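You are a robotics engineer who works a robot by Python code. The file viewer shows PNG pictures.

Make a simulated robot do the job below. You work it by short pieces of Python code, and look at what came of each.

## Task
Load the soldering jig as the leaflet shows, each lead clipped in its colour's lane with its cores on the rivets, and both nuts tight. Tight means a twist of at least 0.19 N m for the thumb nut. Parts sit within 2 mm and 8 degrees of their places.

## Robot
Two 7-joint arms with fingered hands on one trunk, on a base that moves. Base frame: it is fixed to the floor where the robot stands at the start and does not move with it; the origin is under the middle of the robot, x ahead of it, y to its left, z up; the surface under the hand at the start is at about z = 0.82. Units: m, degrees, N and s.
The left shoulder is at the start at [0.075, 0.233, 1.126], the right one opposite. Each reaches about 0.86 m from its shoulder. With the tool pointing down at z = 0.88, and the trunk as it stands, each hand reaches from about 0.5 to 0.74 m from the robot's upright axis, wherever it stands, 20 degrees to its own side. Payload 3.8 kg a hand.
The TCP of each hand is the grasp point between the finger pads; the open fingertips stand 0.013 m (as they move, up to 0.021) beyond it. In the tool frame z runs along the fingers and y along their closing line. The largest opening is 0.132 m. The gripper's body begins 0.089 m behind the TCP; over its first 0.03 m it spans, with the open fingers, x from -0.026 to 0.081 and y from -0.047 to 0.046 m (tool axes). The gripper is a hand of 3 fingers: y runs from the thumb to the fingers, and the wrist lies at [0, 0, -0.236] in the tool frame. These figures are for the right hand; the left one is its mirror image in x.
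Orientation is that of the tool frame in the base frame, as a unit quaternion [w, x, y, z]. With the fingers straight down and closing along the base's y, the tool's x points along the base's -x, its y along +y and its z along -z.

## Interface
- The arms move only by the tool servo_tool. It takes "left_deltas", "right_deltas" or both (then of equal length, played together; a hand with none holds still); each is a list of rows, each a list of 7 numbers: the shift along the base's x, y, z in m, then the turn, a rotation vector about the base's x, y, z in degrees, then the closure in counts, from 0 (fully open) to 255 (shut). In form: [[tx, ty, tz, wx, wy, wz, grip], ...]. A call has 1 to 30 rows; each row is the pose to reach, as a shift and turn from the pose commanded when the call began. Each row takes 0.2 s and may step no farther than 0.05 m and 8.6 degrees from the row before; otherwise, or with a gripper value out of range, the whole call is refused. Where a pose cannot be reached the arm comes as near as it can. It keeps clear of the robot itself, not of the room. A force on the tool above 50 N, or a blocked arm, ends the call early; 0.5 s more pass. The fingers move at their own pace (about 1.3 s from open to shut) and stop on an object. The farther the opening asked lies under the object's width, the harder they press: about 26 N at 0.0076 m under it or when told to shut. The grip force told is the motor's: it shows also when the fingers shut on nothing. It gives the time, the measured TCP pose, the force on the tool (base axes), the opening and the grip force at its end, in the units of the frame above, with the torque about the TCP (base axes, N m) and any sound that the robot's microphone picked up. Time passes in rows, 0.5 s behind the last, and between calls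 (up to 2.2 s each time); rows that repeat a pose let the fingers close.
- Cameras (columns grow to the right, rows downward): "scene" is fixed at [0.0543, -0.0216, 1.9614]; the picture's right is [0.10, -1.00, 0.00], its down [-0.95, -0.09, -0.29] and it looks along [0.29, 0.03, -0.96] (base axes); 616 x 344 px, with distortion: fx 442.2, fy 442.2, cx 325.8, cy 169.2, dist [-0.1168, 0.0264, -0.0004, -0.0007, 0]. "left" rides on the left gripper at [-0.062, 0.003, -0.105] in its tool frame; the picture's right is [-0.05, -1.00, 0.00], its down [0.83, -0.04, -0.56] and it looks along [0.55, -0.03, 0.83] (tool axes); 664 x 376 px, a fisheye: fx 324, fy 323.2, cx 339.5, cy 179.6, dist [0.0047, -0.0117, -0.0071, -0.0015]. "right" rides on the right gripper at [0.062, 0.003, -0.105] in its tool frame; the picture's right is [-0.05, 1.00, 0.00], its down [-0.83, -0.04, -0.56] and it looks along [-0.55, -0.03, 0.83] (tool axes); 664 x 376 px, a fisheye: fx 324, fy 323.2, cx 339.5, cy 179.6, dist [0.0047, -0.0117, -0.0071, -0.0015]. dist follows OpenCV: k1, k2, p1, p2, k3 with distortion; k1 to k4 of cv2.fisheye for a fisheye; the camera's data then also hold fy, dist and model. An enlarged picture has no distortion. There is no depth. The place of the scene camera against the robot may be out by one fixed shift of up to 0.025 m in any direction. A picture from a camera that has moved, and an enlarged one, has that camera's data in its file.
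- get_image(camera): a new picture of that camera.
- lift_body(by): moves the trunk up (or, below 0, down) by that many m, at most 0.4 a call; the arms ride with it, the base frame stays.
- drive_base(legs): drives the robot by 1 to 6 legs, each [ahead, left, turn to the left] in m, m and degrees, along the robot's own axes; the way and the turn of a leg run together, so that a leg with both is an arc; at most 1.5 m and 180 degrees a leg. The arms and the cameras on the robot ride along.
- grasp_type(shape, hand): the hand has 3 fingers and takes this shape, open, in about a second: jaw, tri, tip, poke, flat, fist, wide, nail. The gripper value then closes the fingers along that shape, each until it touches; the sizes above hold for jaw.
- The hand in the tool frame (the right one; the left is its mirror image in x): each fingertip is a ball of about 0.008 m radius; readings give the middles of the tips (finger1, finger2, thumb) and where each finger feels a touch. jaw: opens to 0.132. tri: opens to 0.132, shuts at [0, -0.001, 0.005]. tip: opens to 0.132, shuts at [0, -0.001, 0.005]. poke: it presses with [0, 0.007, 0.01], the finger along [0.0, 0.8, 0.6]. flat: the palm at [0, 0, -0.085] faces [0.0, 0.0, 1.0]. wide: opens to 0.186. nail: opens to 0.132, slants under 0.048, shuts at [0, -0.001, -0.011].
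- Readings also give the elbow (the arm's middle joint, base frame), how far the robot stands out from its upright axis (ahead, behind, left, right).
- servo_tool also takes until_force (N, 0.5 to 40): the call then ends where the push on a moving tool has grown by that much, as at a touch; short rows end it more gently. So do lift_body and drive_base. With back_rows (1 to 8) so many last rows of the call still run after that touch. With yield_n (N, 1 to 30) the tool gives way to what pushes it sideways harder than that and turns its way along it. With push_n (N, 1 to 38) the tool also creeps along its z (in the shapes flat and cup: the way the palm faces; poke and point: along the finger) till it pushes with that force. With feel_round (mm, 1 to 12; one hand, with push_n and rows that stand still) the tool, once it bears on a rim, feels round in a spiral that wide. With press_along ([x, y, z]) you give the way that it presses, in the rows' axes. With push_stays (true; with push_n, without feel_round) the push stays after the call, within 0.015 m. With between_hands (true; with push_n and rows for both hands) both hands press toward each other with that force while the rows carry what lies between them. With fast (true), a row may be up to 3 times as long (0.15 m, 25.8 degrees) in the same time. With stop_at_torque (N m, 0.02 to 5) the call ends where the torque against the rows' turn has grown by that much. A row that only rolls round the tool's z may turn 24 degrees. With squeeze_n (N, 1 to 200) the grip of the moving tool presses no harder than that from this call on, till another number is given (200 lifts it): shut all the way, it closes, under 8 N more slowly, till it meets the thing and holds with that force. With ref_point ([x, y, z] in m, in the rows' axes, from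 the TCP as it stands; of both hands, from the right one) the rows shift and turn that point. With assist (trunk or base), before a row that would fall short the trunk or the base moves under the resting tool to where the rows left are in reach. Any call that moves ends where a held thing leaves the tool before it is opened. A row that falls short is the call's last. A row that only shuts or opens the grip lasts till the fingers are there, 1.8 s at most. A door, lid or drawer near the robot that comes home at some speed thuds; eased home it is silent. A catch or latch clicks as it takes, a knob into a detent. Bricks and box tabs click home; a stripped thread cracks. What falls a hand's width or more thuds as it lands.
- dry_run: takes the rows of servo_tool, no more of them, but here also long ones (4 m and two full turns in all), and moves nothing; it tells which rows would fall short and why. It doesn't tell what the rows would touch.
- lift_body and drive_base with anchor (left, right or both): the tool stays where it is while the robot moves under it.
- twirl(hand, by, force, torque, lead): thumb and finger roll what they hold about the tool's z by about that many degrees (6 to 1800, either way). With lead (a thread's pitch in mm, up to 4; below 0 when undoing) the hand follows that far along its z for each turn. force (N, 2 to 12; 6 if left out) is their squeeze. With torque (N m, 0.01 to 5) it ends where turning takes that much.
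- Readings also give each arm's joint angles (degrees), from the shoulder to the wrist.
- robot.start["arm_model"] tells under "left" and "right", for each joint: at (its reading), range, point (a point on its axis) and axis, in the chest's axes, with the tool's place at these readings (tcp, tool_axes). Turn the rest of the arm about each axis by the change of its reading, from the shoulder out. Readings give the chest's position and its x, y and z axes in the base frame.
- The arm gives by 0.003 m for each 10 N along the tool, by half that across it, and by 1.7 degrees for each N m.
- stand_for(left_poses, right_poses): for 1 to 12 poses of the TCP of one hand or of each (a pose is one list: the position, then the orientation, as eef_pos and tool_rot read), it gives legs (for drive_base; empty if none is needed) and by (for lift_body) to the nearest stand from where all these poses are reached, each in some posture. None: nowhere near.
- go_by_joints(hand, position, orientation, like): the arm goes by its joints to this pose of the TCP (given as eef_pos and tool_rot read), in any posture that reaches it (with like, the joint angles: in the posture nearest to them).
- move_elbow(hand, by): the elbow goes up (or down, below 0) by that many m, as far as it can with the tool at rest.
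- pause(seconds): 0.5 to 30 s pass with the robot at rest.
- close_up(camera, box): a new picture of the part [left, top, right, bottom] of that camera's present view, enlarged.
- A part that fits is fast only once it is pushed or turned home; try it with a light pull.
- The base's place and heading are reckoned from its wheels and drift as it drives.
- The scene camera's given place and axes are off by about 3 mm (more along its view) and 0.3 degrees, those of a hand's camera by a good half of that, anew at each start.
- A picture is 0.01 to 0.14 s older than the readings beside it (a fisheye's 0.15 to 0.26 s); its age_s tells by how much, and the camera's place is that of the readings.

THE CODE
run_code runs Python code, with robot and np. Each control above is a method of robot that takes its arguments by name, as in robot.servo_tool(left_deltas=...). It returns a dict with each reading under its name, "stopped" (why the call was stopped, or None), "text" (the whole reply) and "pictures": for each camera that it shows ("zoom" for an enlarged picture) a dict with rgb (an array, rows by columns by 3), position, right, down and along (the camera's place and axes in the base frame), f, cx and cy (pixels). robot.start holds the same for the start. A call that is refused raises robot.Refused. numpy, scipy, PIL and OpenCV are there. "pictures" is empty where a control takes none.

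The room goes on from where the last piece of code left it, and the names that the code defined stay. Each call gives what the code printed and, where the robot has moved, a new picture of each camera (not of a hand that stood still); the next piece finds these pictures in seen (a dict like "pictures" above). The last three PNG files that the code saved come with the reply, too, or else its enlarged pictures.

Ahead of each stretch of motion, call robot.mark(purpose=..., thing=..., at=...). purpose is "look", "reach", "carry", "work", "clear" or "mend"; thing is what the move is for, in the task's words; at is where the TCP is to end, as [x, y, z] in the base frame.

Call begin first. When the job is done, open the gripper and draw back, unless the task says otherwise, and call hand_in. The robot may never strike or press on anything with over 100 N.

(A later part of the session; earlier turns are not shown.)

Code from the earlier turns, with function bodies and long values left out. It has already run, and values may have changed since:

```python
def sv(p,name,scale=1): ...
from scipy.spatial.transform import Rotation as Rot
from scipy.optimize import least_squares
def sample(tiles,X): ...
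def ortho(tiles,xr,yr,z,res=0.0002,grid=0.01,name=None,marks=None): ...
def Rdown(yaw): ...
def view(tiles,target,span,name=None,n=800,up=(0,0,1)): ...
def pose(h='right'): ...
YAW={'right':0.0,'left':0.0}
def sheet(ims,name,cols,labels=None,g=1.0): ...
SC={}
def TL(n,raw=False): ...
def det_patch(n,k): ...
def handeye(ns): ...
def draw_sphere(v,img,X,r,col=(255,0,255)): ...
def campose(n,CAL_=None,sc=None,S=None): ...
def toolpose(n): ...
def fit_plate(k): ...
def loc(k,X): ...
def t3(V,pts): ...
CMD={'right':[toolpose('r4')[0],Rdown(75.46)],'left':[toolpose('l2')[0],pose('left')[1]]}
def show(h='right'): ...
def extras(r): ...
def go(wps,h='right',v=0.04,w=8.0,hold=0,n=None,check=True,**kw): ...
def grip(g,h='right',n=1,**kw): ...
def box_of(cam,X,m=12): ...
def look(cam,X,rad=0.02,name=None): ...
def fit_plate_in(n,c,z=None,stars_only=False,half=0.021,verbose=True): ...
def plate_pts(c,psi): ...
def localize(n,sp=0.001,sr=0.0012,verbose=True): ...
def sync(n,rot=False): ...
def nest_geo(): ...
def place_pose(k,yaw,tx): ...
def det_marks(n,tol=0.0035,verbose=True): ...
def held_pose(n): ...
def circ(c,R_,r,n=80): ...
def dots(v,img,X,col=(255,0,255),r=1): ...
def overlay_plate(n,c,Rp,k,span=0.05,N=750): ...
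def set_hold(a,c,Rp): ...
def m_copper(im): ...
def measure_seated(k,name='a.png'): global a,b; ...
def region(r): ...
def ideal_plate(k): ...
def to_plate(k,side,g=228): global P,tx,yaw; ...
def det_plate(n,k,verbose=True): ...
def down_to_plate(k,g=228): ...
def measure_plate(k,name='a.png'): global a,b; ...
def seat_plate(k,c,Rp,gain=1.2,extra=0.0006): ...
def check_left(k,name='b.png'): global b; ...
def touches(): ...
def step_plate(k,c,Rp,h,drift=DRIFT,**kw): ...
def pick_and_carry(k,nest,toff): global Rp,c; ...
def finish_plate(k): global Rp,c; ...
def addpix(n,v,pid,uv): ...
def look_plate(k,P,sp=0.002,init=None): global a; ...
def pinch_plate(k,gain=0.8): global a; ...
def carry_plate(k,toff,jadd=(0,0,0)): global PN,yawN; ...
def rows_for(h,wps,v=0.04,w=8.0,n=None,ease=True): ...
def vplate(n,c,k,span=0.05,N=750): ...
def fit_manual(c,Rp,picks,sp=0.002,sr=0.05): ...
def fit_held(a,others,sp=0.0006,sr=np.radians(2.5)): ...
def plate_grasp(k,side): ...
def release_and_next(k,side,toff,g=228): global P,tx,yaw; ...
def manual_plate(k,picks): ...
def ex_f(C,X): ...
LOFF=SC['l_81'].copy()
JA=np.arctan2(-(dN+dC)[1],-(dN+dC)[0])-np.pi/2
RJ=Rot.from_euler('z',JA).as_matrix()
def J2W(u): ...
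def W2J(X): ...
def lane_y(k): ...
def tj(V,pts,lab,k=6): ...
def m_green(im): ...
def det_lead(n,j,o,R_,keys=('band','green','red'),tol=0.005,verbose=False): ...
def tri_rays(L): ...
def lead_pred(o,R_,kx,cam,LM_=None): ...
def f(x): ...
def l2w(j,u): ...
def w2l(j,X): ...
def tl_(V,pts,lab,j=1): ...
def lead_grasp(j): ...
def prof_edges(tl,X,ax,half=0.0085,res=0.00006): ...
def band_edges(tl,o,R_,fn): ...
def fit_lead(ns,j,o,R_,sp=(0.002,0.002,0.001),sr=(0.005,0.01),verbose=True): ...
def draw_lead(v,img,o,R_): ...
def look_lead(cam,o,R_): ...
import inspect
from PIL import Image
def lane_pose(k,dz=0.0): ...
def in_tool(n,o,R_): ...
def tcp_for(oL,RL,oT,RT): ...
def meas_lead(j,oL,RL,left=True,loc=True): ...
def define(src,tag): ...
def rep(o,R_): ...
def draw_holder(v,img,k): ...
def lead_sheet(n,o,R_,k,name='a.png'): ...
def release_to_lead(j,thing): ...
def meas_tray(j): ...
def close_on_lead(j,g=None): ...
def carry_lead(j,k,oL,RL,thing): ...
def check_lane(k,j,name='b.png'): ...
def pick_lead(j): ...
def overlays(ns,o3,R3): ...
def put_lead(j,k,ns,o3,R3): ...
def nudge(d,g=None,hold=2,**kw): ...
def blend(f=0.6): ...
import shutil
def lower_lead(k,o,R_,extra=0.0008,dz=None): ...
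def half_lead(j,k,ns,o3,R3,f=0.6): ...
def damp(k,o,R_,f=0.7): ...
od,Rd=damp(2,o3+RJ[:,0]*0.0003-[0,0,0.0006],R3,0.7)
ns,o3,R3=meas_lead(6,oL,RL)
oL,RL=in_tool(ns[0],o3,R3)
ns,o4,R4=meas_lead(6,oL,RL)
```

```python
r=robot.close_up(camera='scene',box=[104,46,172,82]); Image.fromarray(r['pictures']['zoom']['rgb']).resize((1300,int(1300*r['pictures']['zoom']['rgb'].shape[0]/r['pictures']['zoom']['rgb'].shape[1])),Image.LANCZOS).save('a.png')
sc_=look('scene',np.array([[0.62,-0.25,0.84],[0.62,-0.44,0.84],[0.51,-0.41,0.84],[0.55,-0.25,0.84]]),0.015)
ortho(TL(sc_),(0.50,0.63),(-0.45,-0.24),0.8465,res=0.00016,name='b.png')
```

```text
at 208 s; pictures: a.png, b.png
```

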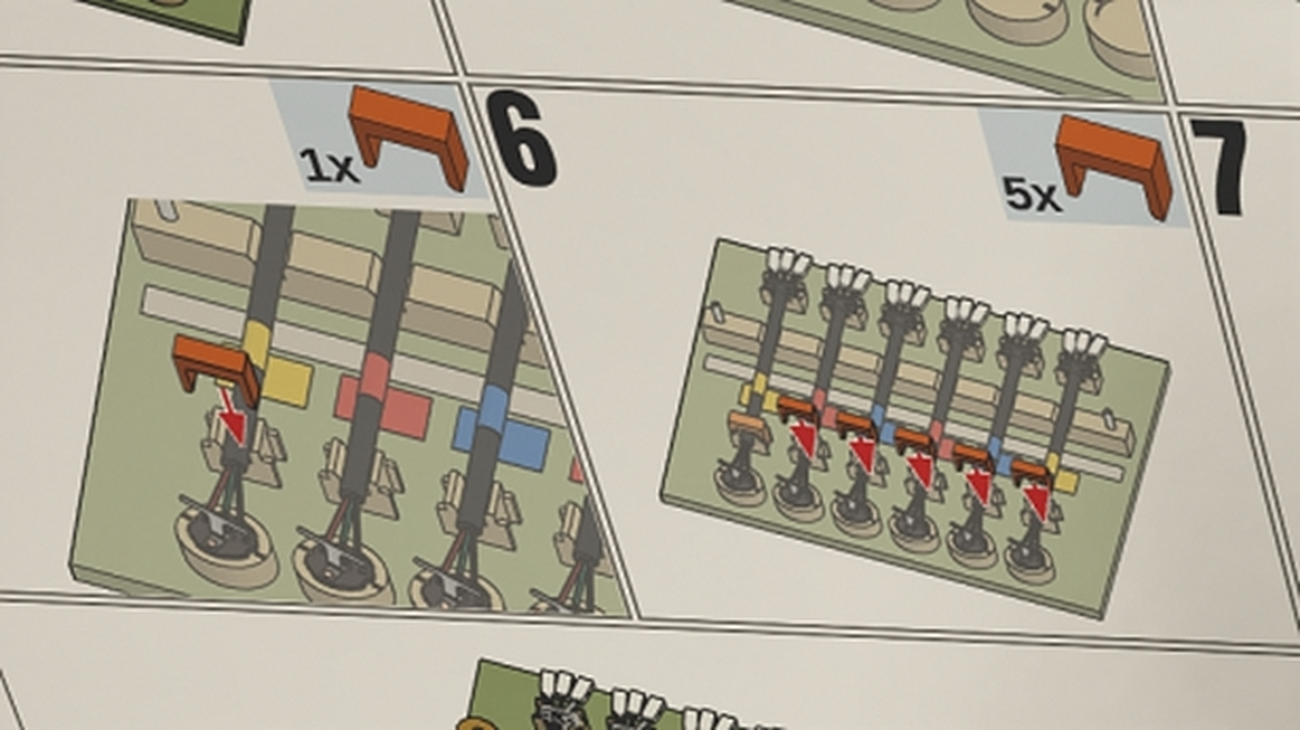

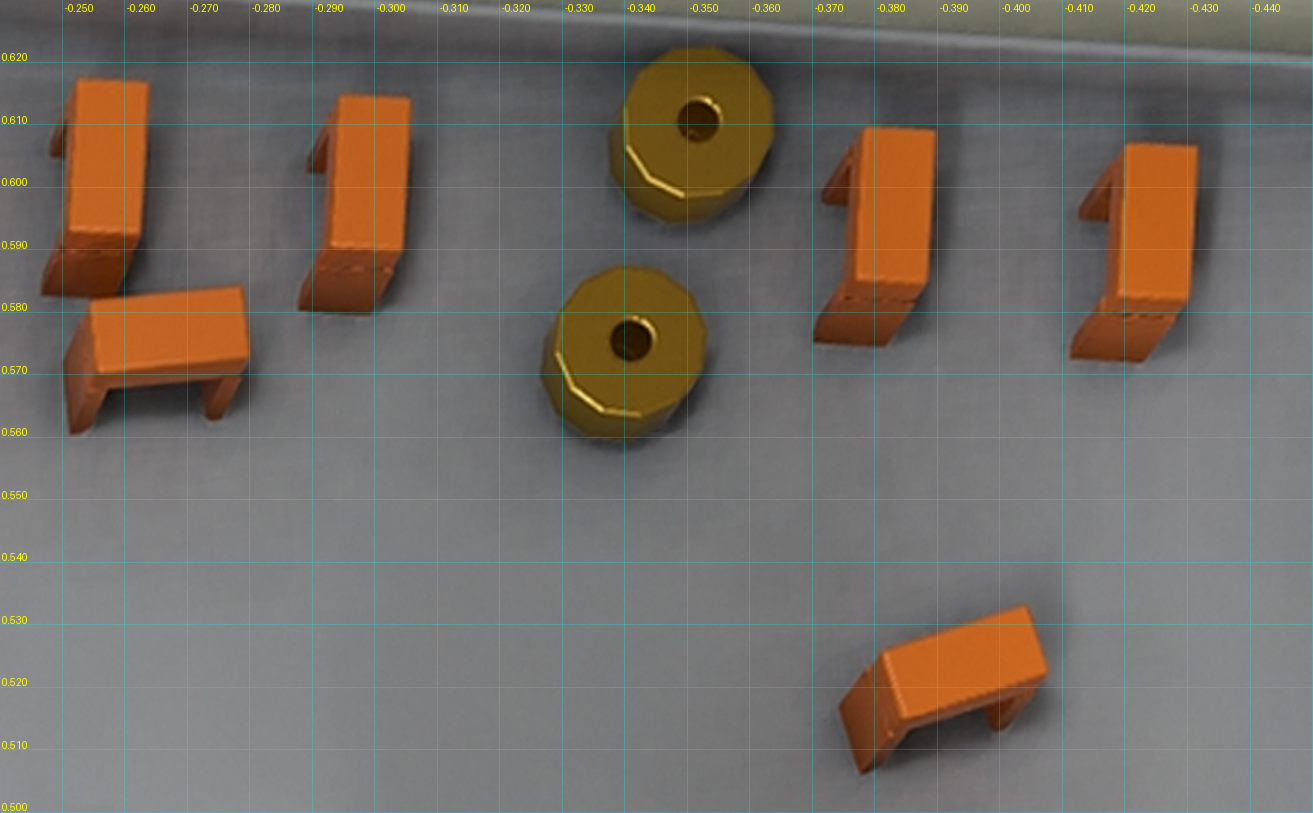

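```python
CD=np.array([0.025,0.0115,0.0217,0.0065,0.003])  # L W H bridge leg
def clip_boxes(D):
    L,W,H,B,T=D
    return [(np.array([-L/2,-W/2,-B]),np.array([L/2,W/2,0])),(np.array([-L/2,-W/2,-H]),np.array([-L/2+T,W/2,-B])),(np.array([L/2-T,-W/2,-H]),np.array([L/2,W/2,-B]))]
def clip_edges(D):
    L,W,H,B,T=D; prof=[(-L/2,0),(L/2,0),(L/2,-H),(L/2-T,-H),(L/2-T,-B),(-L/2+T,-B),(-L/2+T,-H),(-L/2,-H)]; E=[]
    for i in range(8):
        a,b=prof[i],prof[(i+1)%8]
        for v in (-W/2,W/2): E.append(([a[0],v,a[1]],[b[0],v,b[1]]))
        E.append(([a[0],-W/2,a[1]],[a[0],W/2,a[1]]))
    return np.array(E)
def hits(boxes,c,X,upto=None):
    d=X-c; d=np.where(np.abs(d)<1e-12,1e-12,d); h=np.zeros(len(X),bool)
    for lo,hi in boxes:
        t1=(lo-c)/d; t2=(hi-c)/d; tn=np.minimum(t1,t2).max(1); tf=np.maximum(t1,t2).min(1)
        h|=(tn<tf)&(tf>0)&((tn<upto) if upto is not None else True)
    return h
def orange(I): 
    I=I.astype(float); return (I[...,0]-I[...,1])/(I[...,0]+I[...,1]+12)
def clip_pts(n,o,R_,D,half=0.0022):
    tl=TL(n); cam=tl[0]['position']; c=R_.T@(cam-o); E=clip_edges(D); bx=clip_boxes(D); out=[]; s=np.arange(-half,half,0.00005)
    for ie,(a,b) in enumerate(E):
        ln=np.linalg.norm(b-a); ax=(b-a)/ln; m=max(int(ln/0.002),1)
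        for t in ((np.arange(m)+0.5)/m*(ln-0.002)+0.001)/ln:
            X=a+(b-a)*t; e=np.cross(ax,X-c); 
            if np.linalg.norm(e)<0.25*np.linalg.norm(X-c): continue
            e/=np.linalg.norm(e); h=hits(bx,c,X+np.outer([-0.0007,-0.0002,0.0002,0.0007,0.0012,-0.0012],e))
            if h[0] and h[1] and not h[2] and not h[3] and not h[4]: pass
            elif h[2] and h[3] and not h[0] and not h[1] and not h[5]: e=-e
            else: continue
            if hits(bx,c,(X+e*0.00005)[None])[0]: continue
            Xw=o+R_@X; ew=R_@e; I=sample(tl,Xw+np.outer(s,ew))
            if (I.sum(1)==0).any(): continue
            q=orange(I); m_=(q>0.2)&(I[:,0]>I[:,2]*2.2+3); tr=np.where(m_[:-1]&~m_[1:])[0]
            tr=[i for i in tr if i>8 and i<len(s)-12 and m_[i-8:i].all() and not m_[i+1:i+11].any()]
            if not tr: continue
            i=min(tr,key=lambda i:abs(s[i])); Io=I[i+6:i+12].mean(0); Ii=I[i-9:i-4].mean(0)
            if (Io[1]-Io[0])/(Io[1]+5)>0.25 or Io.max()<45 and False: continue
            d=Ii-Io; w_=((I[i-8:i+11]-Io)@d/(d@d)).clip(0,1); se=s[i-8]+(w_.sum()-0.5)*0.00005
            out.append((n,ie,t,Xw+ew*se,ew,cam))
    return out
def fit_clip(ns,o,R_,sp=(0.003,0.003,0.0005),sr=(0.003,0.003,0.1),dims=False,verbose=True,half=0.0022):
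    global CD
    o0,R0,D=o.copy(),R_.copy(),CD.copy()
    for it in range(4):
        Pn=[p for n in ns for p in clip_pts(n,o,R_,D,half if it<2 else 0.0014)]
        if not Pn: print('no pts'); return o,R_
        ie=np.array([p[1] for p in Pn]); t=np.array([p[2] for p in Pn])[:,None]; Xm=np.array([p[3] for p in Pn]); ew=np.array([p[4] for p in Pn]); cams=np.array([p[5] for p in Pn])
        sg=np.array([0.00015 if p[0][0]=='r' else 0.0002 for p in Pn])
        def f(x):
            o2=o+x[:3]; R2=Rot.from_rotvec(x[3:6]).as_matrix()@R_; D2=D+x[6:11]*dims; E=clip_edges(D2); X=(E[ie,0]*(1-t)+E[ie,1]*t)@R2.T+o2
            ax=(E[ie,1]-E[ie,0])@R2.T; nn=np.cross(ax,Xm-cams); nn/=np.linalg.norm(nn,axis=1,keepdims=True); nn*=np.sign((nn*ew).sum(1))[:,None]
            return np.r_[((X-Xm)*nn).sum(1)/sg,(o2-o0)/np.array(sp),Rot.from_matrix(R2@R0.T).as_rotvec()/np.array(sr),(D+x[6:11]-CD)/0.001]
        s=least_squares(f,np.zeros(11),x_scale=1e-3,loss='cauchy',f_scale=1.5); o=o+s.x[:3]; R_=Rot.from_rotvec(s.x[3:6]).as_matrix()@R_; D=D+s.x[6:11]*dims
    if verbose:
        cov=np.sqrt(np.diag(np.linalg.inv(s.jac.T@s.jac)))
        print('clip fit',{n:sum(p[0]==n for p in Pn) for n in ns},'med %.2f'%np.median(np.abs(s.fun[:len(Pn)])),'o',o,'shift',((o-o0)*1e3).round(2),'sd',(cov[:3]*1e3).round(2),'yaw %.2f'%np.degrees(np.arctan2(R_[1,0],R_[0,0])),'up',np.degrees(R_[:2,2]).round(2),*(['dims',(D*1e3).round(2),(cov[6:]*1e3).round(2)] if dims else []))
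    if dims: globals()['DFIT']=D
    return o,R_
def draw_clip(v,img,o,R_,col=(0,255,255)):
    c=R_.T@(v['position']-o); bx=[(lo+2e-5,hi-2e-5) for lo,hi in clip_boxes(CD)]
    for a,b in clip_edges(CD):
        X=a+np.outer(np.linspace(0,1,int(np.linalg.norm(b-a)/0.001)+2),b-a); X=X[~hits(bx,c,X,0.999)]
        if len(X): dots(v,img,X@R_.T+o,col,1)
def Rz_(a): return Rot.from_euler('z',a,degrees=True).as_matrix()
CLIP={1:((0.605,-0.2575),-3.5),2:((0.6025,-0.2995),-3.5),3:((0.577,-0.267),95.5),4:((0.597,-0.3835),-3.5),5:((0.5945,-0.4255),-3.5),6:((0.5235,-0.3945),108)}
ims=[]
for k,(c,a_) in list(CLIP.items()):
    o,R_=fit_clip([sc_],np.r_[c,0.8465],Rz_(a_),dims=True); CLIP[k]={'o':o,'R':R_}
    v=view(TL(sc_),o-[0,0,0.01],0.05,n=400); img=v['rgb'].copy(); draw_clip(v,img,o,R_); ims.append(img)
sheet(ims,'a.png',3)
```

```text
clip fit {'s_144': 56} med 0.35 o [ 0.6049 -0.2576  0.8465] shift [-0.08 -0.14 -0.  ] sd [0.28 0.12 0.5 ] yaw -3.48 up [0.04 0.14] dims [24.76 11.41 21.32  6.04  2.29] [0.27 0.1  0.53 0.64 0.32]
clip fit {'s_144': 57} med 0.36 o [ 0.6026 -0.2997  0.8465] shift [ 0.08 -0.15  0.01] sd [0.28 0.14 0.5 ] yaw -3.58 up [0.06 0.13] dims [24.36 11.27 22.14  6.38  3.38] [0.28 0.13 0.57 0.7  0.41]
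clip fit {'s_144': 58} med 0.42 o [ 0.5775 -0.2674  0.8465] shift [ 0.52 -0.36  0.01] sd [0.25 0.13 0.5 ] yaw 96.01 up [0.04 0.04] dims [24.38 11.48 22.04  6.17  2.39] [0.12 0.18 0.43 0.43 0.15]
clip fit {'s_144': 58} med 0.34 o [ 0.5974 -0.3834  0.8465] shift [0.39 0.08 0.  ] sd [0.26 0.17 0.5 ] yaw -3.81 up [0.01 0.01] dims [24.55 11.58 21.78  5.88  2.18] [0.19 0.11 0.35 0.45 0.22]
clip fit {'s_144': 58} med 0.35 o [ 0.5948 -0.4254  0.8465] shift [0.3  0.11 0.  ] sd [0.26 0.19 0.5 ] yaw -3.95 up [-0.   -0.01] dims [24.56 11.56 21.68  5.76  2.64] [0.2  0.13 0.39 0.49 0.28]
clip fit {'s_144': 60} med 0.33 o [ 0.5243 -0.3944  0.8465] shift [0.8  0.09 0.01] sd [0.22 0.19 0.5 ] yaw 107.62 up [-0.02 -0.04] dims [24.49 11.35 21.99  5.1   2.03] [0.17 0.12 0.38 0.58 0.21]
at 208 s; pictures: a.png
```

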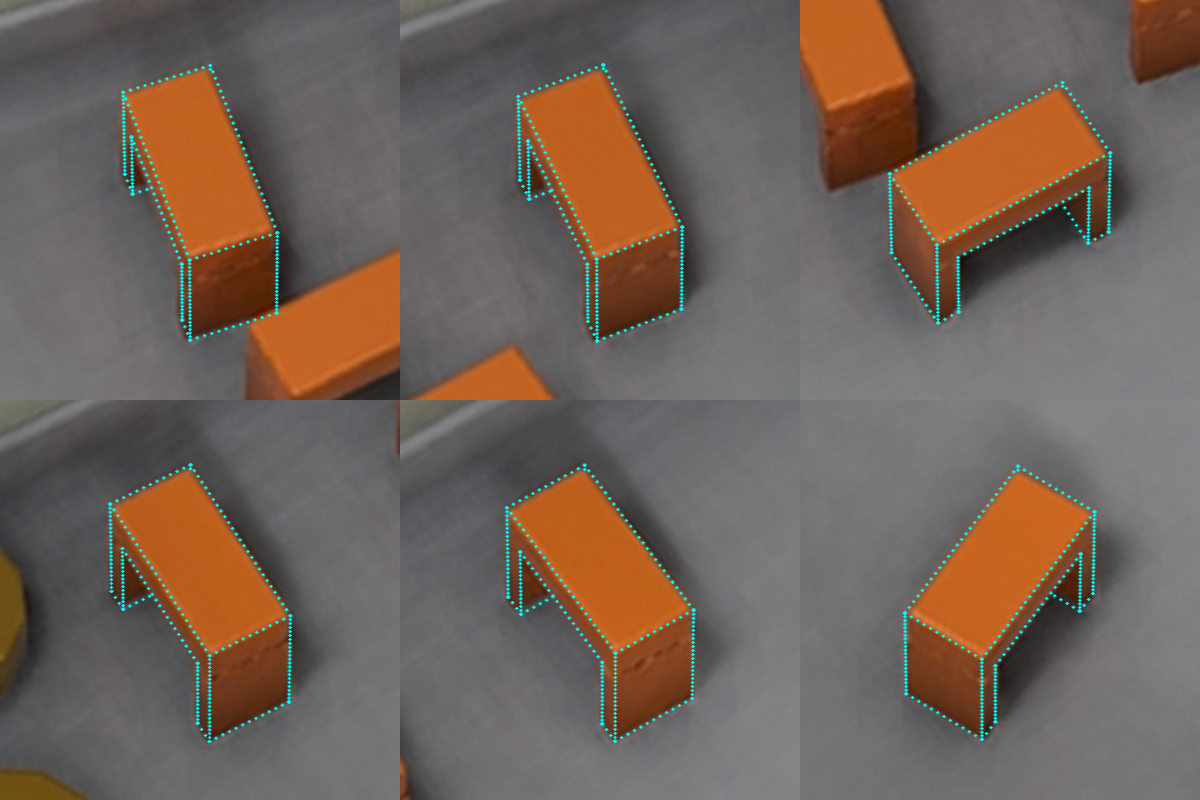

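```python
CD=np.array([0.0245,0.0115,0.0218,0.006,0.0027]); GC=215
CG=np.array([0,-0.0005,0.0016])   # clip's top centre in the tool frame when gripped
def clip_grasp(k):
    o,R_=CLIP[k]['o'],CLIP[k]['R']; yaw=np.degrees(np.arctan2(R_[1,0],R_[0,0]))%180
    if yaw<45: yaw+=180
    return o-Rdown(yaw).apply(CG),yaw
p0=CMD['right'][0].copy(); y0=YAW['right']; blend(0.3); p0=CMD['right'][0].copy()
robot.mark(purpose='clear',thing='second red lead',at=[float(x) for x in p0+[0,0,0.04]])
grip(GC)
P,yaw=clip_grasp(6); H=P+[0,0,0.028]; print(P,yaw)
robot.mark(purpose='reach',thing='first clip',at=[float(x) for x in P])
mid=(p0+H)/2; mid[2]=0.91
r=go([(p0+[0,0,0.02],y0,GC),(np.r_[p0[:2]+(H-p0)[:2]*0.06,0.898],y0-4,GC),(mid,(y0+yaw)/2,GC),(np.r_[H[:2]-(H-p0)[:2]*0.05,0.893],yaw+3,GC),(H,yaw,GC)],hold=4)
def meas_clip(k,dims=False,extra=()):
    o,R_=CLIP[k]['o'],CLIP[k]['R']; a=look('right',o-[0,0,0.01],0.022); o,R_=fit_clip([a,*extra],o,R_,dims=dims,sp=(0.003,0.003,0.0004))
    oc,Rc=in_tool(a,o,R_); print('clip in tool',(oc*1e3).round(2),'yaw %.2f'%np.degrees(np.arctan(Rc[1,0]/Rc[0,0])))
    v=view(TL(a),o-[0,0,0.01],0.055,n=700); img=v['rgb'].copy(); draw_clip(v,img,o,R_); sheet([v['rgb'],img],'a.png',2,g=0.8)
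    return a,o,R_
a,o,R_=meas_clip(6,True,[sc_])
check_lane(2,6)
```

```text
right t=209.0 read [0.3488 0.1045 0.8518] read-cmd mm [ 1.2 -0.4 -0.3] drot [ 0.   -0.23 -0.15] F [-0.2, 0.2, -0.5] M [0.02, 0.02, -0.01] w 0.0206 gf 0.0 q [106.2, 27.8, -73.5, 91.2, -94.5, 89.7, 9.1] el [0.3425, -0.192, 1.0905] | stopped: None
   right_mean force : [-0.03, -0.21, 0.86]
   right joints allow a turn about the tool's z of : [160.0, -180.0]
   tips [[0.012, 0.0175, 0.0046], [-0.0115, 0.0182, 0.0056], [0.0001, -0.0191, 0.0035]]
[ 0.5238 -0.3946  0.8481] 107.6161555778116
right t=213.1 read [ 0.5247 -0.3951  0.8781] read-cmd mm [ 0.9 -0.5  2. ] drot [-0.04 -0.25 -0.36] F [-0.4, -0.8, 0.0] M [0.01, 0.0, 0.0] w 0.0207 gf 0.1 q [87.7, 83.8, -65.9, 76.8, -83.9, 85.4, 5.3] el [0.2406, -0.4869, 1.1322] | stopped: None
   right_mean force : [0.27, 0.15, 0.39]
   right joints allow a turn about the tool's z of : [160.0, -170.0]
clip fit {'r_145': 57, 's_144': 62} med 0.32 o [ 0.5237 -0.3941  0.8476] shift [-0.58  0.3   1.04] sd [0.03 0.05 0.15] yaw 107.59 up [-0.14 -0.09] dims [24.33 11.77 22.21  3.48  1.62] [0.14 0.05 0.33 0.41 0.17]
clip in tool [-0.93  0.27 29.85] yaw 0.39
loc l_146 7 pts [ 0.36 -0.13  0.04] [ 0.001 -0.009  0.047] rms 0.39 sd [0.37 0.48 0.61]
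lead fit: edges {'l_146': (17, 8.06)} band [('l_146', -1)] cores [] rms 0.21
  shift(lead axes) mm [ 0.24 -0.    0.13] sd [0.2 0.3 0.2] o [0.3303 0.1059 0.8492] yaw -3.58 pitch(up at grommet) 0.03
lead in jig: origin [ 0.24 63.03 16.43] tips [-99.76  63.03  16.38] grommet [111.59  63.03  16.5 ]
at 213 s; pictures: scene, right, a.png, b.png
```

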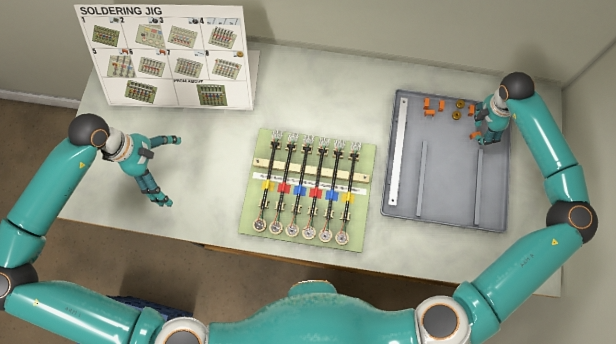

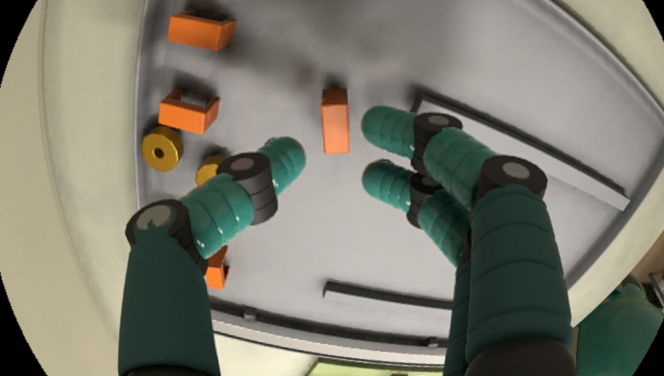

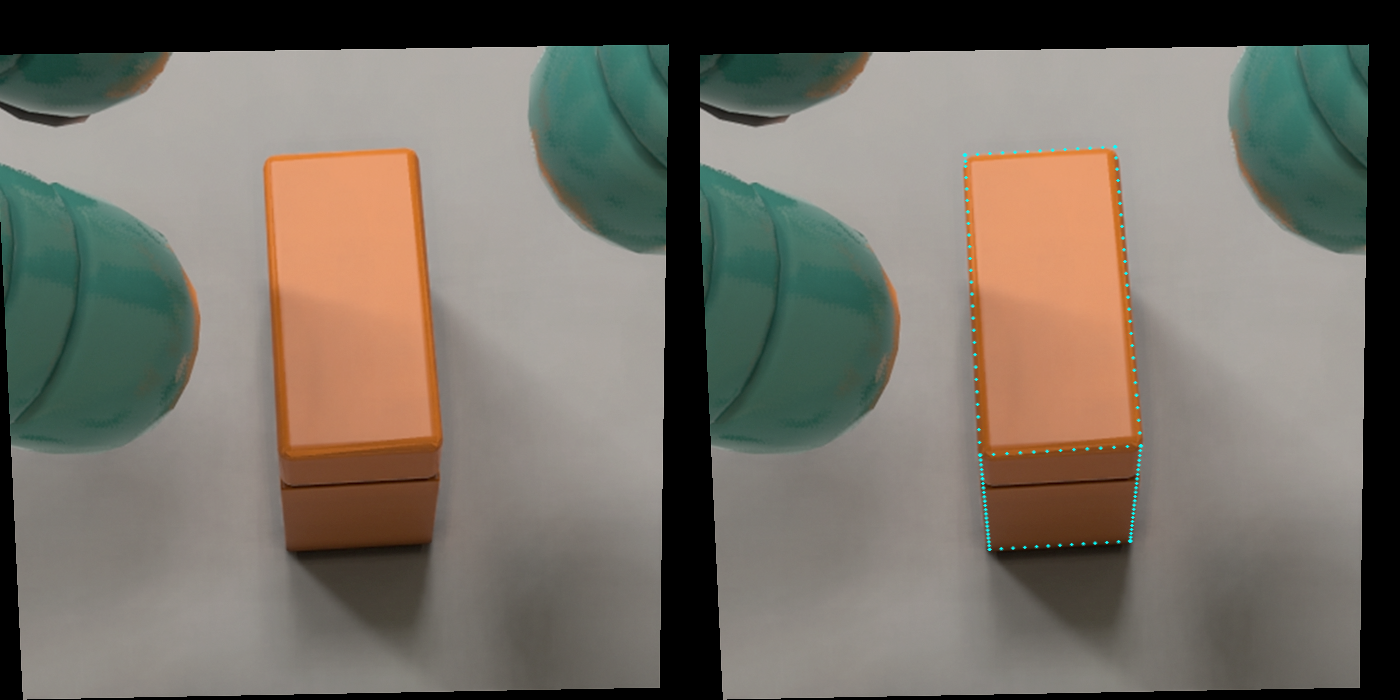

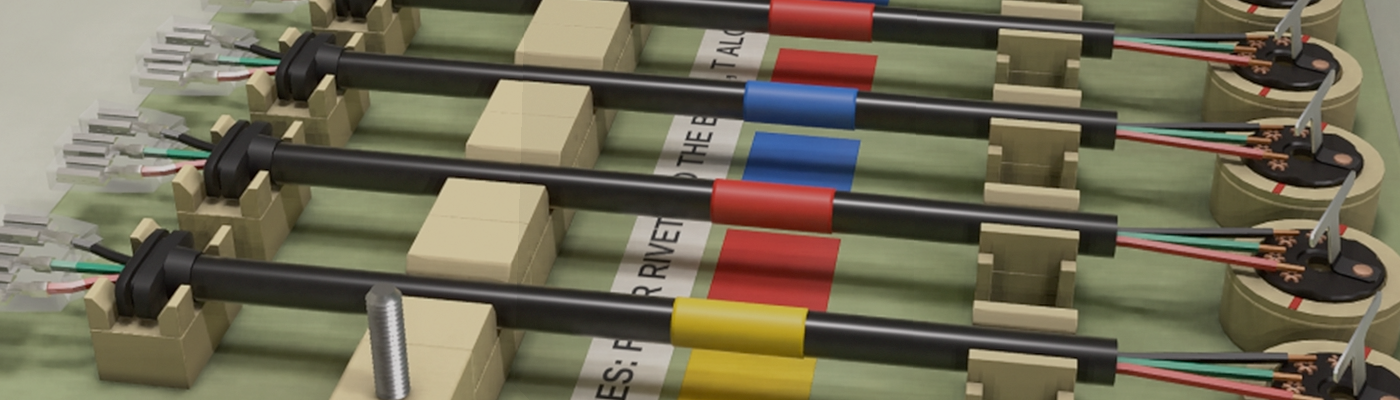

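```python
c45=look('right',np.array([CLIP[4]['o'],CLIP[5]['o'],[0.612,-0.352,0.838]])-[0,0,0.01],0.02)
ims=[]
for k in (4,5):
    o_,R__=fit_clip([c45,sc_],CLIP[k]['o'],CLIP[k]['R'],dims=True,sp=(0.003,0.003,0.001))
    v=view(TL(c45),o_-[0,0,0.01],0.04,n=600); ims.append(v['rgb'])
ims.append(view(TL(c45),[0.612,-0.352,0.833],0.04,n=600)['rgb'])
lf=look('left',np.array([CLIP[k]['o'] for k in (1,2,3)])-[0,0,0.01],0.02); SC[lf]=LOFF.copy()
ims.append(view(TL(lf),CLIP[1]['o']-[0.01,0,0.01],0.07,n=600)['rgb'])
sheet(ims,'a.png',2,g=0.7)
```

```text
clip fit {'r_147': 52, 's_144': 56} med 0.37 o [ 0.5967 -0.383   0.8477] shift [-0.68  0.37  1.22] sd [0.06 0.03 0.1 ] yaw -3.55 up [0.07 0.06] dims [24.62 11.48 21.8   6.22  3.13] [0.09 0.08 0.21 0.21 0.11]
clip fit {'r_147': 43, 's_144': 58} med 0.41 o [ 0.594  -0.4248  0.8478] shift [-0.81  0.54  1.33] sd [0.07 0.04 0.13] yaw -3.95 up [-0.04 -0.1 ] dims [24.68 11.55 21.24  5.57  2.68] [0.11 0.07 0.26 0.38 0.21]
at 213 s; pictures: a.png
```

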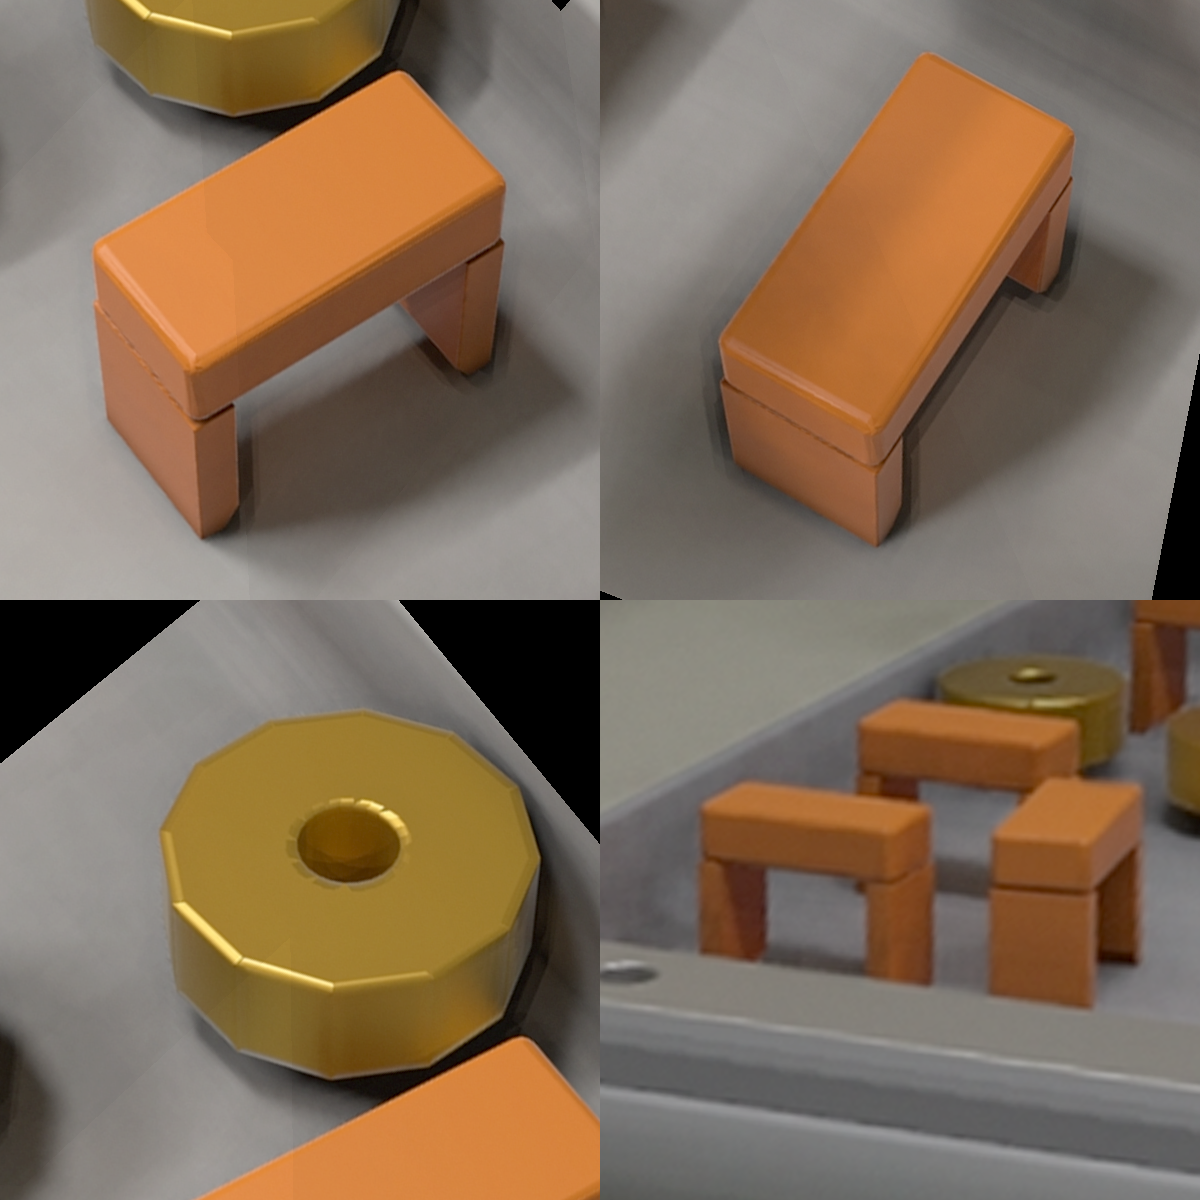

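```python
CD=np.array([0.0247,0.0116,0.0218,0.0062,0.0031]); ZC=0.8470
def clip_at_z(a,k,z=ZC):
    o=CLIP[k]['o'].copy(); o[2]=z; o,R_=fit_clip([a],o,CLIP[k]['R'],sp=(0.003,0.003,0.0002)); CLIP[k]={'o':o,'R':R_}; return o,R_
def clip_tool(a,o,R_):
    oc,Rc=in_tool(a,o,R_); print('clip in tool',(oc*1e3).round(2),'yaw %.2f'%np.degrees(np.arctan(Rc[1,0]/Rc[0,0])),'up',np.degrees(Rc[:2,2]).round(2)); return oc,Rc
def down_clip(k):
    P,yaw=clip_grasp(k); go([(P,yaw,GC)],v=0.010,hold=3)
    a=look('right',CLIP[k]['o']-[0,0,0.01],0.022); o,R_=clip_at_z(a,k); oc,Rc=clip_tool(a,o,R_)
    v=view(TL(a),o-[0,0,0.01],0.055,n=700); img=v['rgb'].copy(); draw_clip(v,img,o,R_); sv(img,'a.png'); return oc
o,R_=clip_at_z(a,6); blend(0.4)
oc=down_clip(6)
```

```text
clip fit {'r_145': 55} med 0.65 o [ 0.5238 -0.3943  0.8478] shift [-0.53  0.07  0.84] sd [0.06 0.2  0.42] yaw 107.63 up [ 0.03 -0.13]
right t=214.6 read [ 0.5245 -0.3958  0.848 ] read-cmd mm [ 1.2 -1.3 -1.4] drot [-0.04 -0.25 -0.35] F [0.1, 0.2, -0.4] M [-0.05, 0.02, 0.0] w 0.0207 gf 0.1 q [85.3, 82.5, -68.0, 76.4, -84.2, 81.3, 5.3] el [0.2405, -0.4881, 1.1295] | stopped: None
   right_mean force : [0.09, 0.07, -0.24]
   right joints allow a turn about the tool's z of : [160.0, -170.0]
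clip fit {'r_149': 88} med 0.38 o [ 0.5248 -0.3956  0.8471] shift [ 1.   -1.29  0.11] sd [0.05 0.13 0.2 ] yaw 108.06 up [ 0.51 -0.16]
clip in tool [ 0.19 -0.67  1.92] yaw -0.05 up [ 0.07 -0.49]
at 215 s; pictures: scene, right, a.png
```

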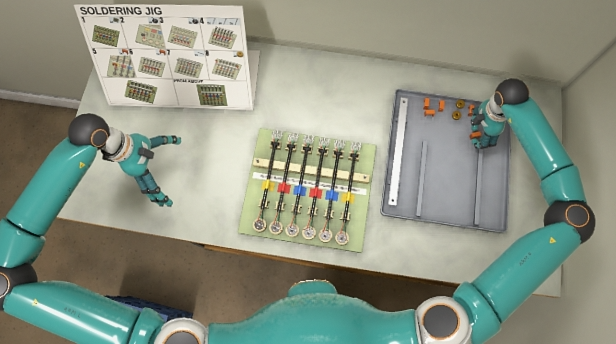

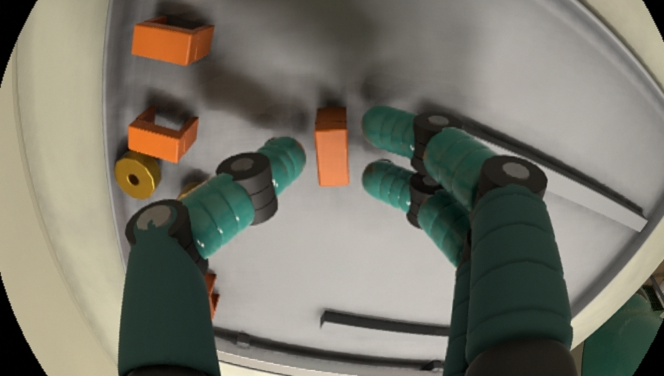

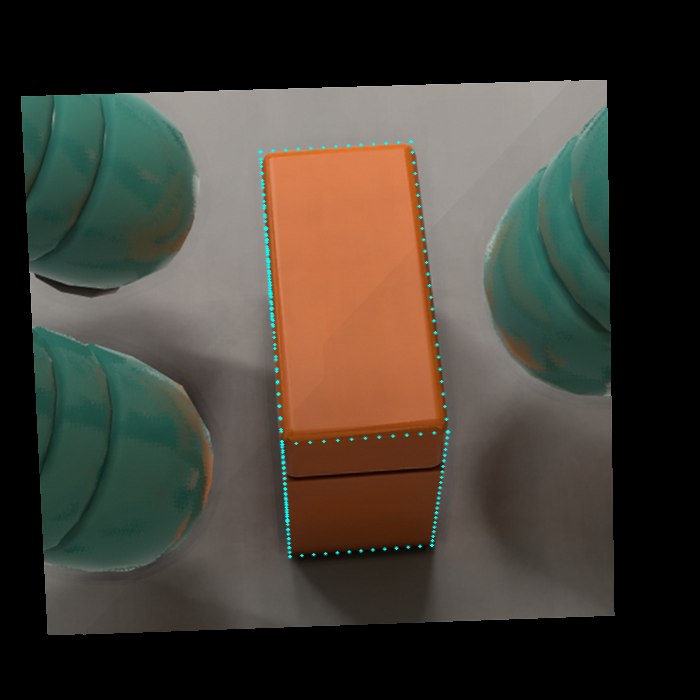

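```python
def close_clip(k):
    grip(255,squeeze_n=7)
    a=look('right',CLIP[k]['o']-[0,0,0.01],0.022); o,R_=fit_clip([a],CLIP[k]['o'],CLIP[k]['R'],sp=(0.002,0.002,0.0003),sr=(0.03,0.03,0.05)); oc,Rc=clip_tool(a,o,R_)
    v=view(TL(a),o-[0,0,0.01],0.055,n=700); img=v['rgb'].copy(); draw_clip(v,img,o,R_); sv(img,'a.png'); return oc,Rc
oc,Rc=close_clip(6)
```

```text
right t=215.7 read [ 0.5246 -0.3956  0.8482] read-cmd mm [ 1.3 -1.1 -1.2] drot [-0.04 -0.25 -0.35] F [-0.3, 0.2, -0.6] M [-0.03, 0.04, -0.01] w 0.0087 gf 7.0 q [85.4, 82.5, -68.0, 76.5, -84.1, 81.3, 5.3] el [0.2405, -0.4881, 1.1295] | stopped: None
   right_mean force : [0.16, 0.08, 0.38]
   right_touch : [[0.011, 0.0058, 0.0051], [-0.0128, 0.0073, 0.0054], [0.0003, -0.0069, 0.0041]]
   right joints allow a turn about the tool's z of : [160.0, -170.0]
   tips [[0.012, 0.0118, 0.0053], [-0.0116, 0.0126, 0.005], [-0.0004, -0.0131, 0.0048]]
clip fit {'r_150': 54} med 0.55 o [ 0.5247 -0.396   0.847 ] shift [-0.04 -0.4  -0.14] sd [0.09 0.3  0.3 ] yaw 109.88 up [ 0.75 -1.56]
clip in tool [ 0.74 -0.4   2.26] yaw -1.86 up [ 1.47 -0.29]
at 216 s; pictures: scene, right, a.png
```

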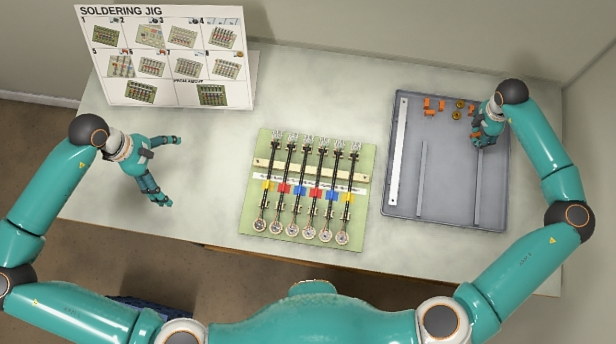

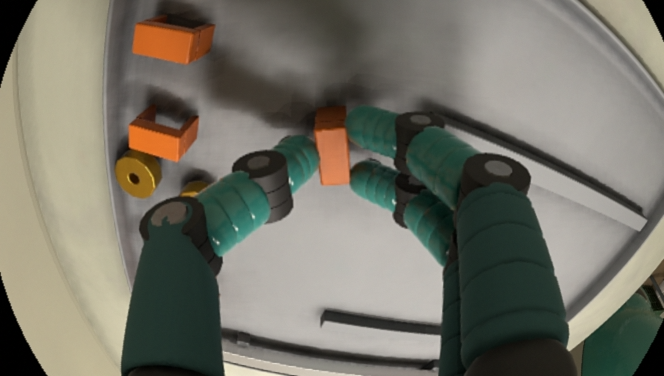

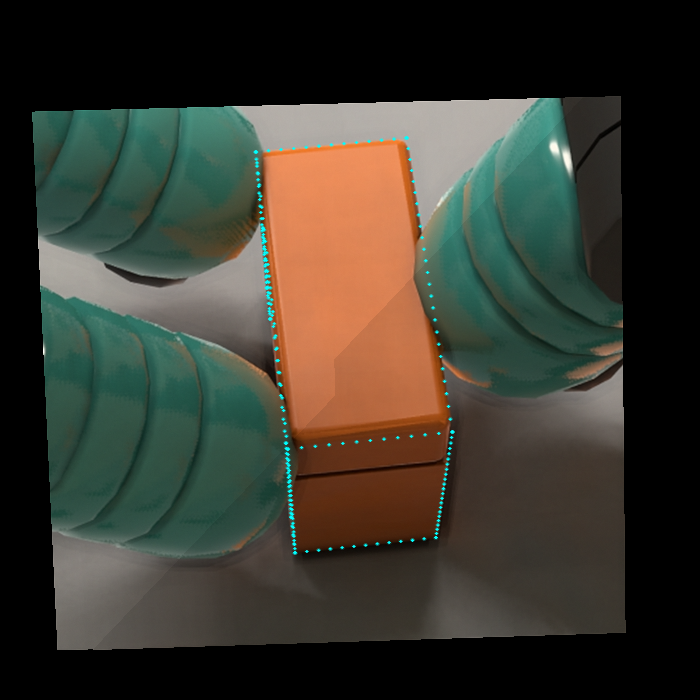

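```python
SX=-0.05005; CH=0.0208+0.0062   # clip top above the board when home
def saddle_pose(k,dz=0.0): return J2W([SX,lane_y(k),CH+dz]),RJ@Rz_(90)
def tcp_clip(oc,Rc,oT):
    yaw=np.degrees(JA)+90+np.degrees(np.arctan(Rc[1,0]/Rc[0,0])); return oT-Rdown(yaw).apply(oc),yaw
def carry_clip(k,oc,Rc,thing):
    p0=CMD['right'][0].copy(); y0=YAW['right']
    Pf,_=tcp_clip(oc,Rc,saddle_pose(k,0.005)[0]); Ph,yh=tcp_clip(oc,Rc,saddle_pose(k,0.0215)[0])
    Rn=Rdown(yh).as_matrix()@Rc; print('clip heading at hover',np.degrees(np.arctan2(Rn[1,0],Rn[0,0]))%180,Ph)
    robot.mark(purpose='carry',thing=thing,at=[float(x) for x in Pf])
    d=(Ph-p0)[:2]; u=d/np.linalg.norm(d)
    wps=[(p0+[0,0,0.012],y0,255),(p0+[0,0,0.032],y0,255),(np.r_[p0[:2]+u*0.03,0.905],y0+(yh-y0)*0.06,255),(np.r_[p0[:2]+d*0.55,0.918],y0+(yh-y0)*0.58,255),(np.r_[Ph[:2]-u*0.022,0.903],yh+(y0-yh)*0.03,255),(Ph,yh,255)]
    r=go(wps,hold=5); assert touches()==3 and not r['stopped']
carry_clip(1,oc,Rc,'first clip')
def look_clip(k,oc,Rc):
    p,Rt=pose('right'); o=p+Rt.apply(oc); R_=Rt.as_matrix()@Rc; S=saddle_pose(k)[0]-[0,0,0.015]
    a=look('right',np.array([o,S,S-RJ[:,1]*0.015]),0.022); b=look('left',np.array([o,S]),0.022); SC[b]=LOFF.copy(); return [a,b],o,R_
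ns,o,R_=look_clip(1,oc,Rc)
ims=[view(TL(n),o-[0,0,0.022],0.06,n=700)['rgb'] for n in ns]; sheet(ims,'a.png',2,g=0.8)
```

```text
clip heading at hover 86.41948916191183 [0.2824 0.1518 0.8835]
right t=220.8 read [0.2816 0.1525 0.8847] read-cmd mm [-0.8  0.7  1.2] drot [-0.01 -0.16 -0.5 ] F [-1.3, 0.0, 0.7] M [0.02, 0.01, 0.0] w 0.0092 gf 6.8 q [111.8, 19.7, -73.4, 92.0, -90.9, 90.6, 110.0] el [0.3329, -0.1415, 1.1149] | stopped: None
   right_mean force : [-0.1, -0.01, -0.03]
   right_touch : [[0.0106, 0.0048, 0.0045], [-0.0123, 0.0061, 0.0043], [-0.0001, -0.0057, 0.0042]]
   right joints allow a turn about the tool's z of : [60.0, -280.0]
at 221 s; pictures: scene, right, a.png
```

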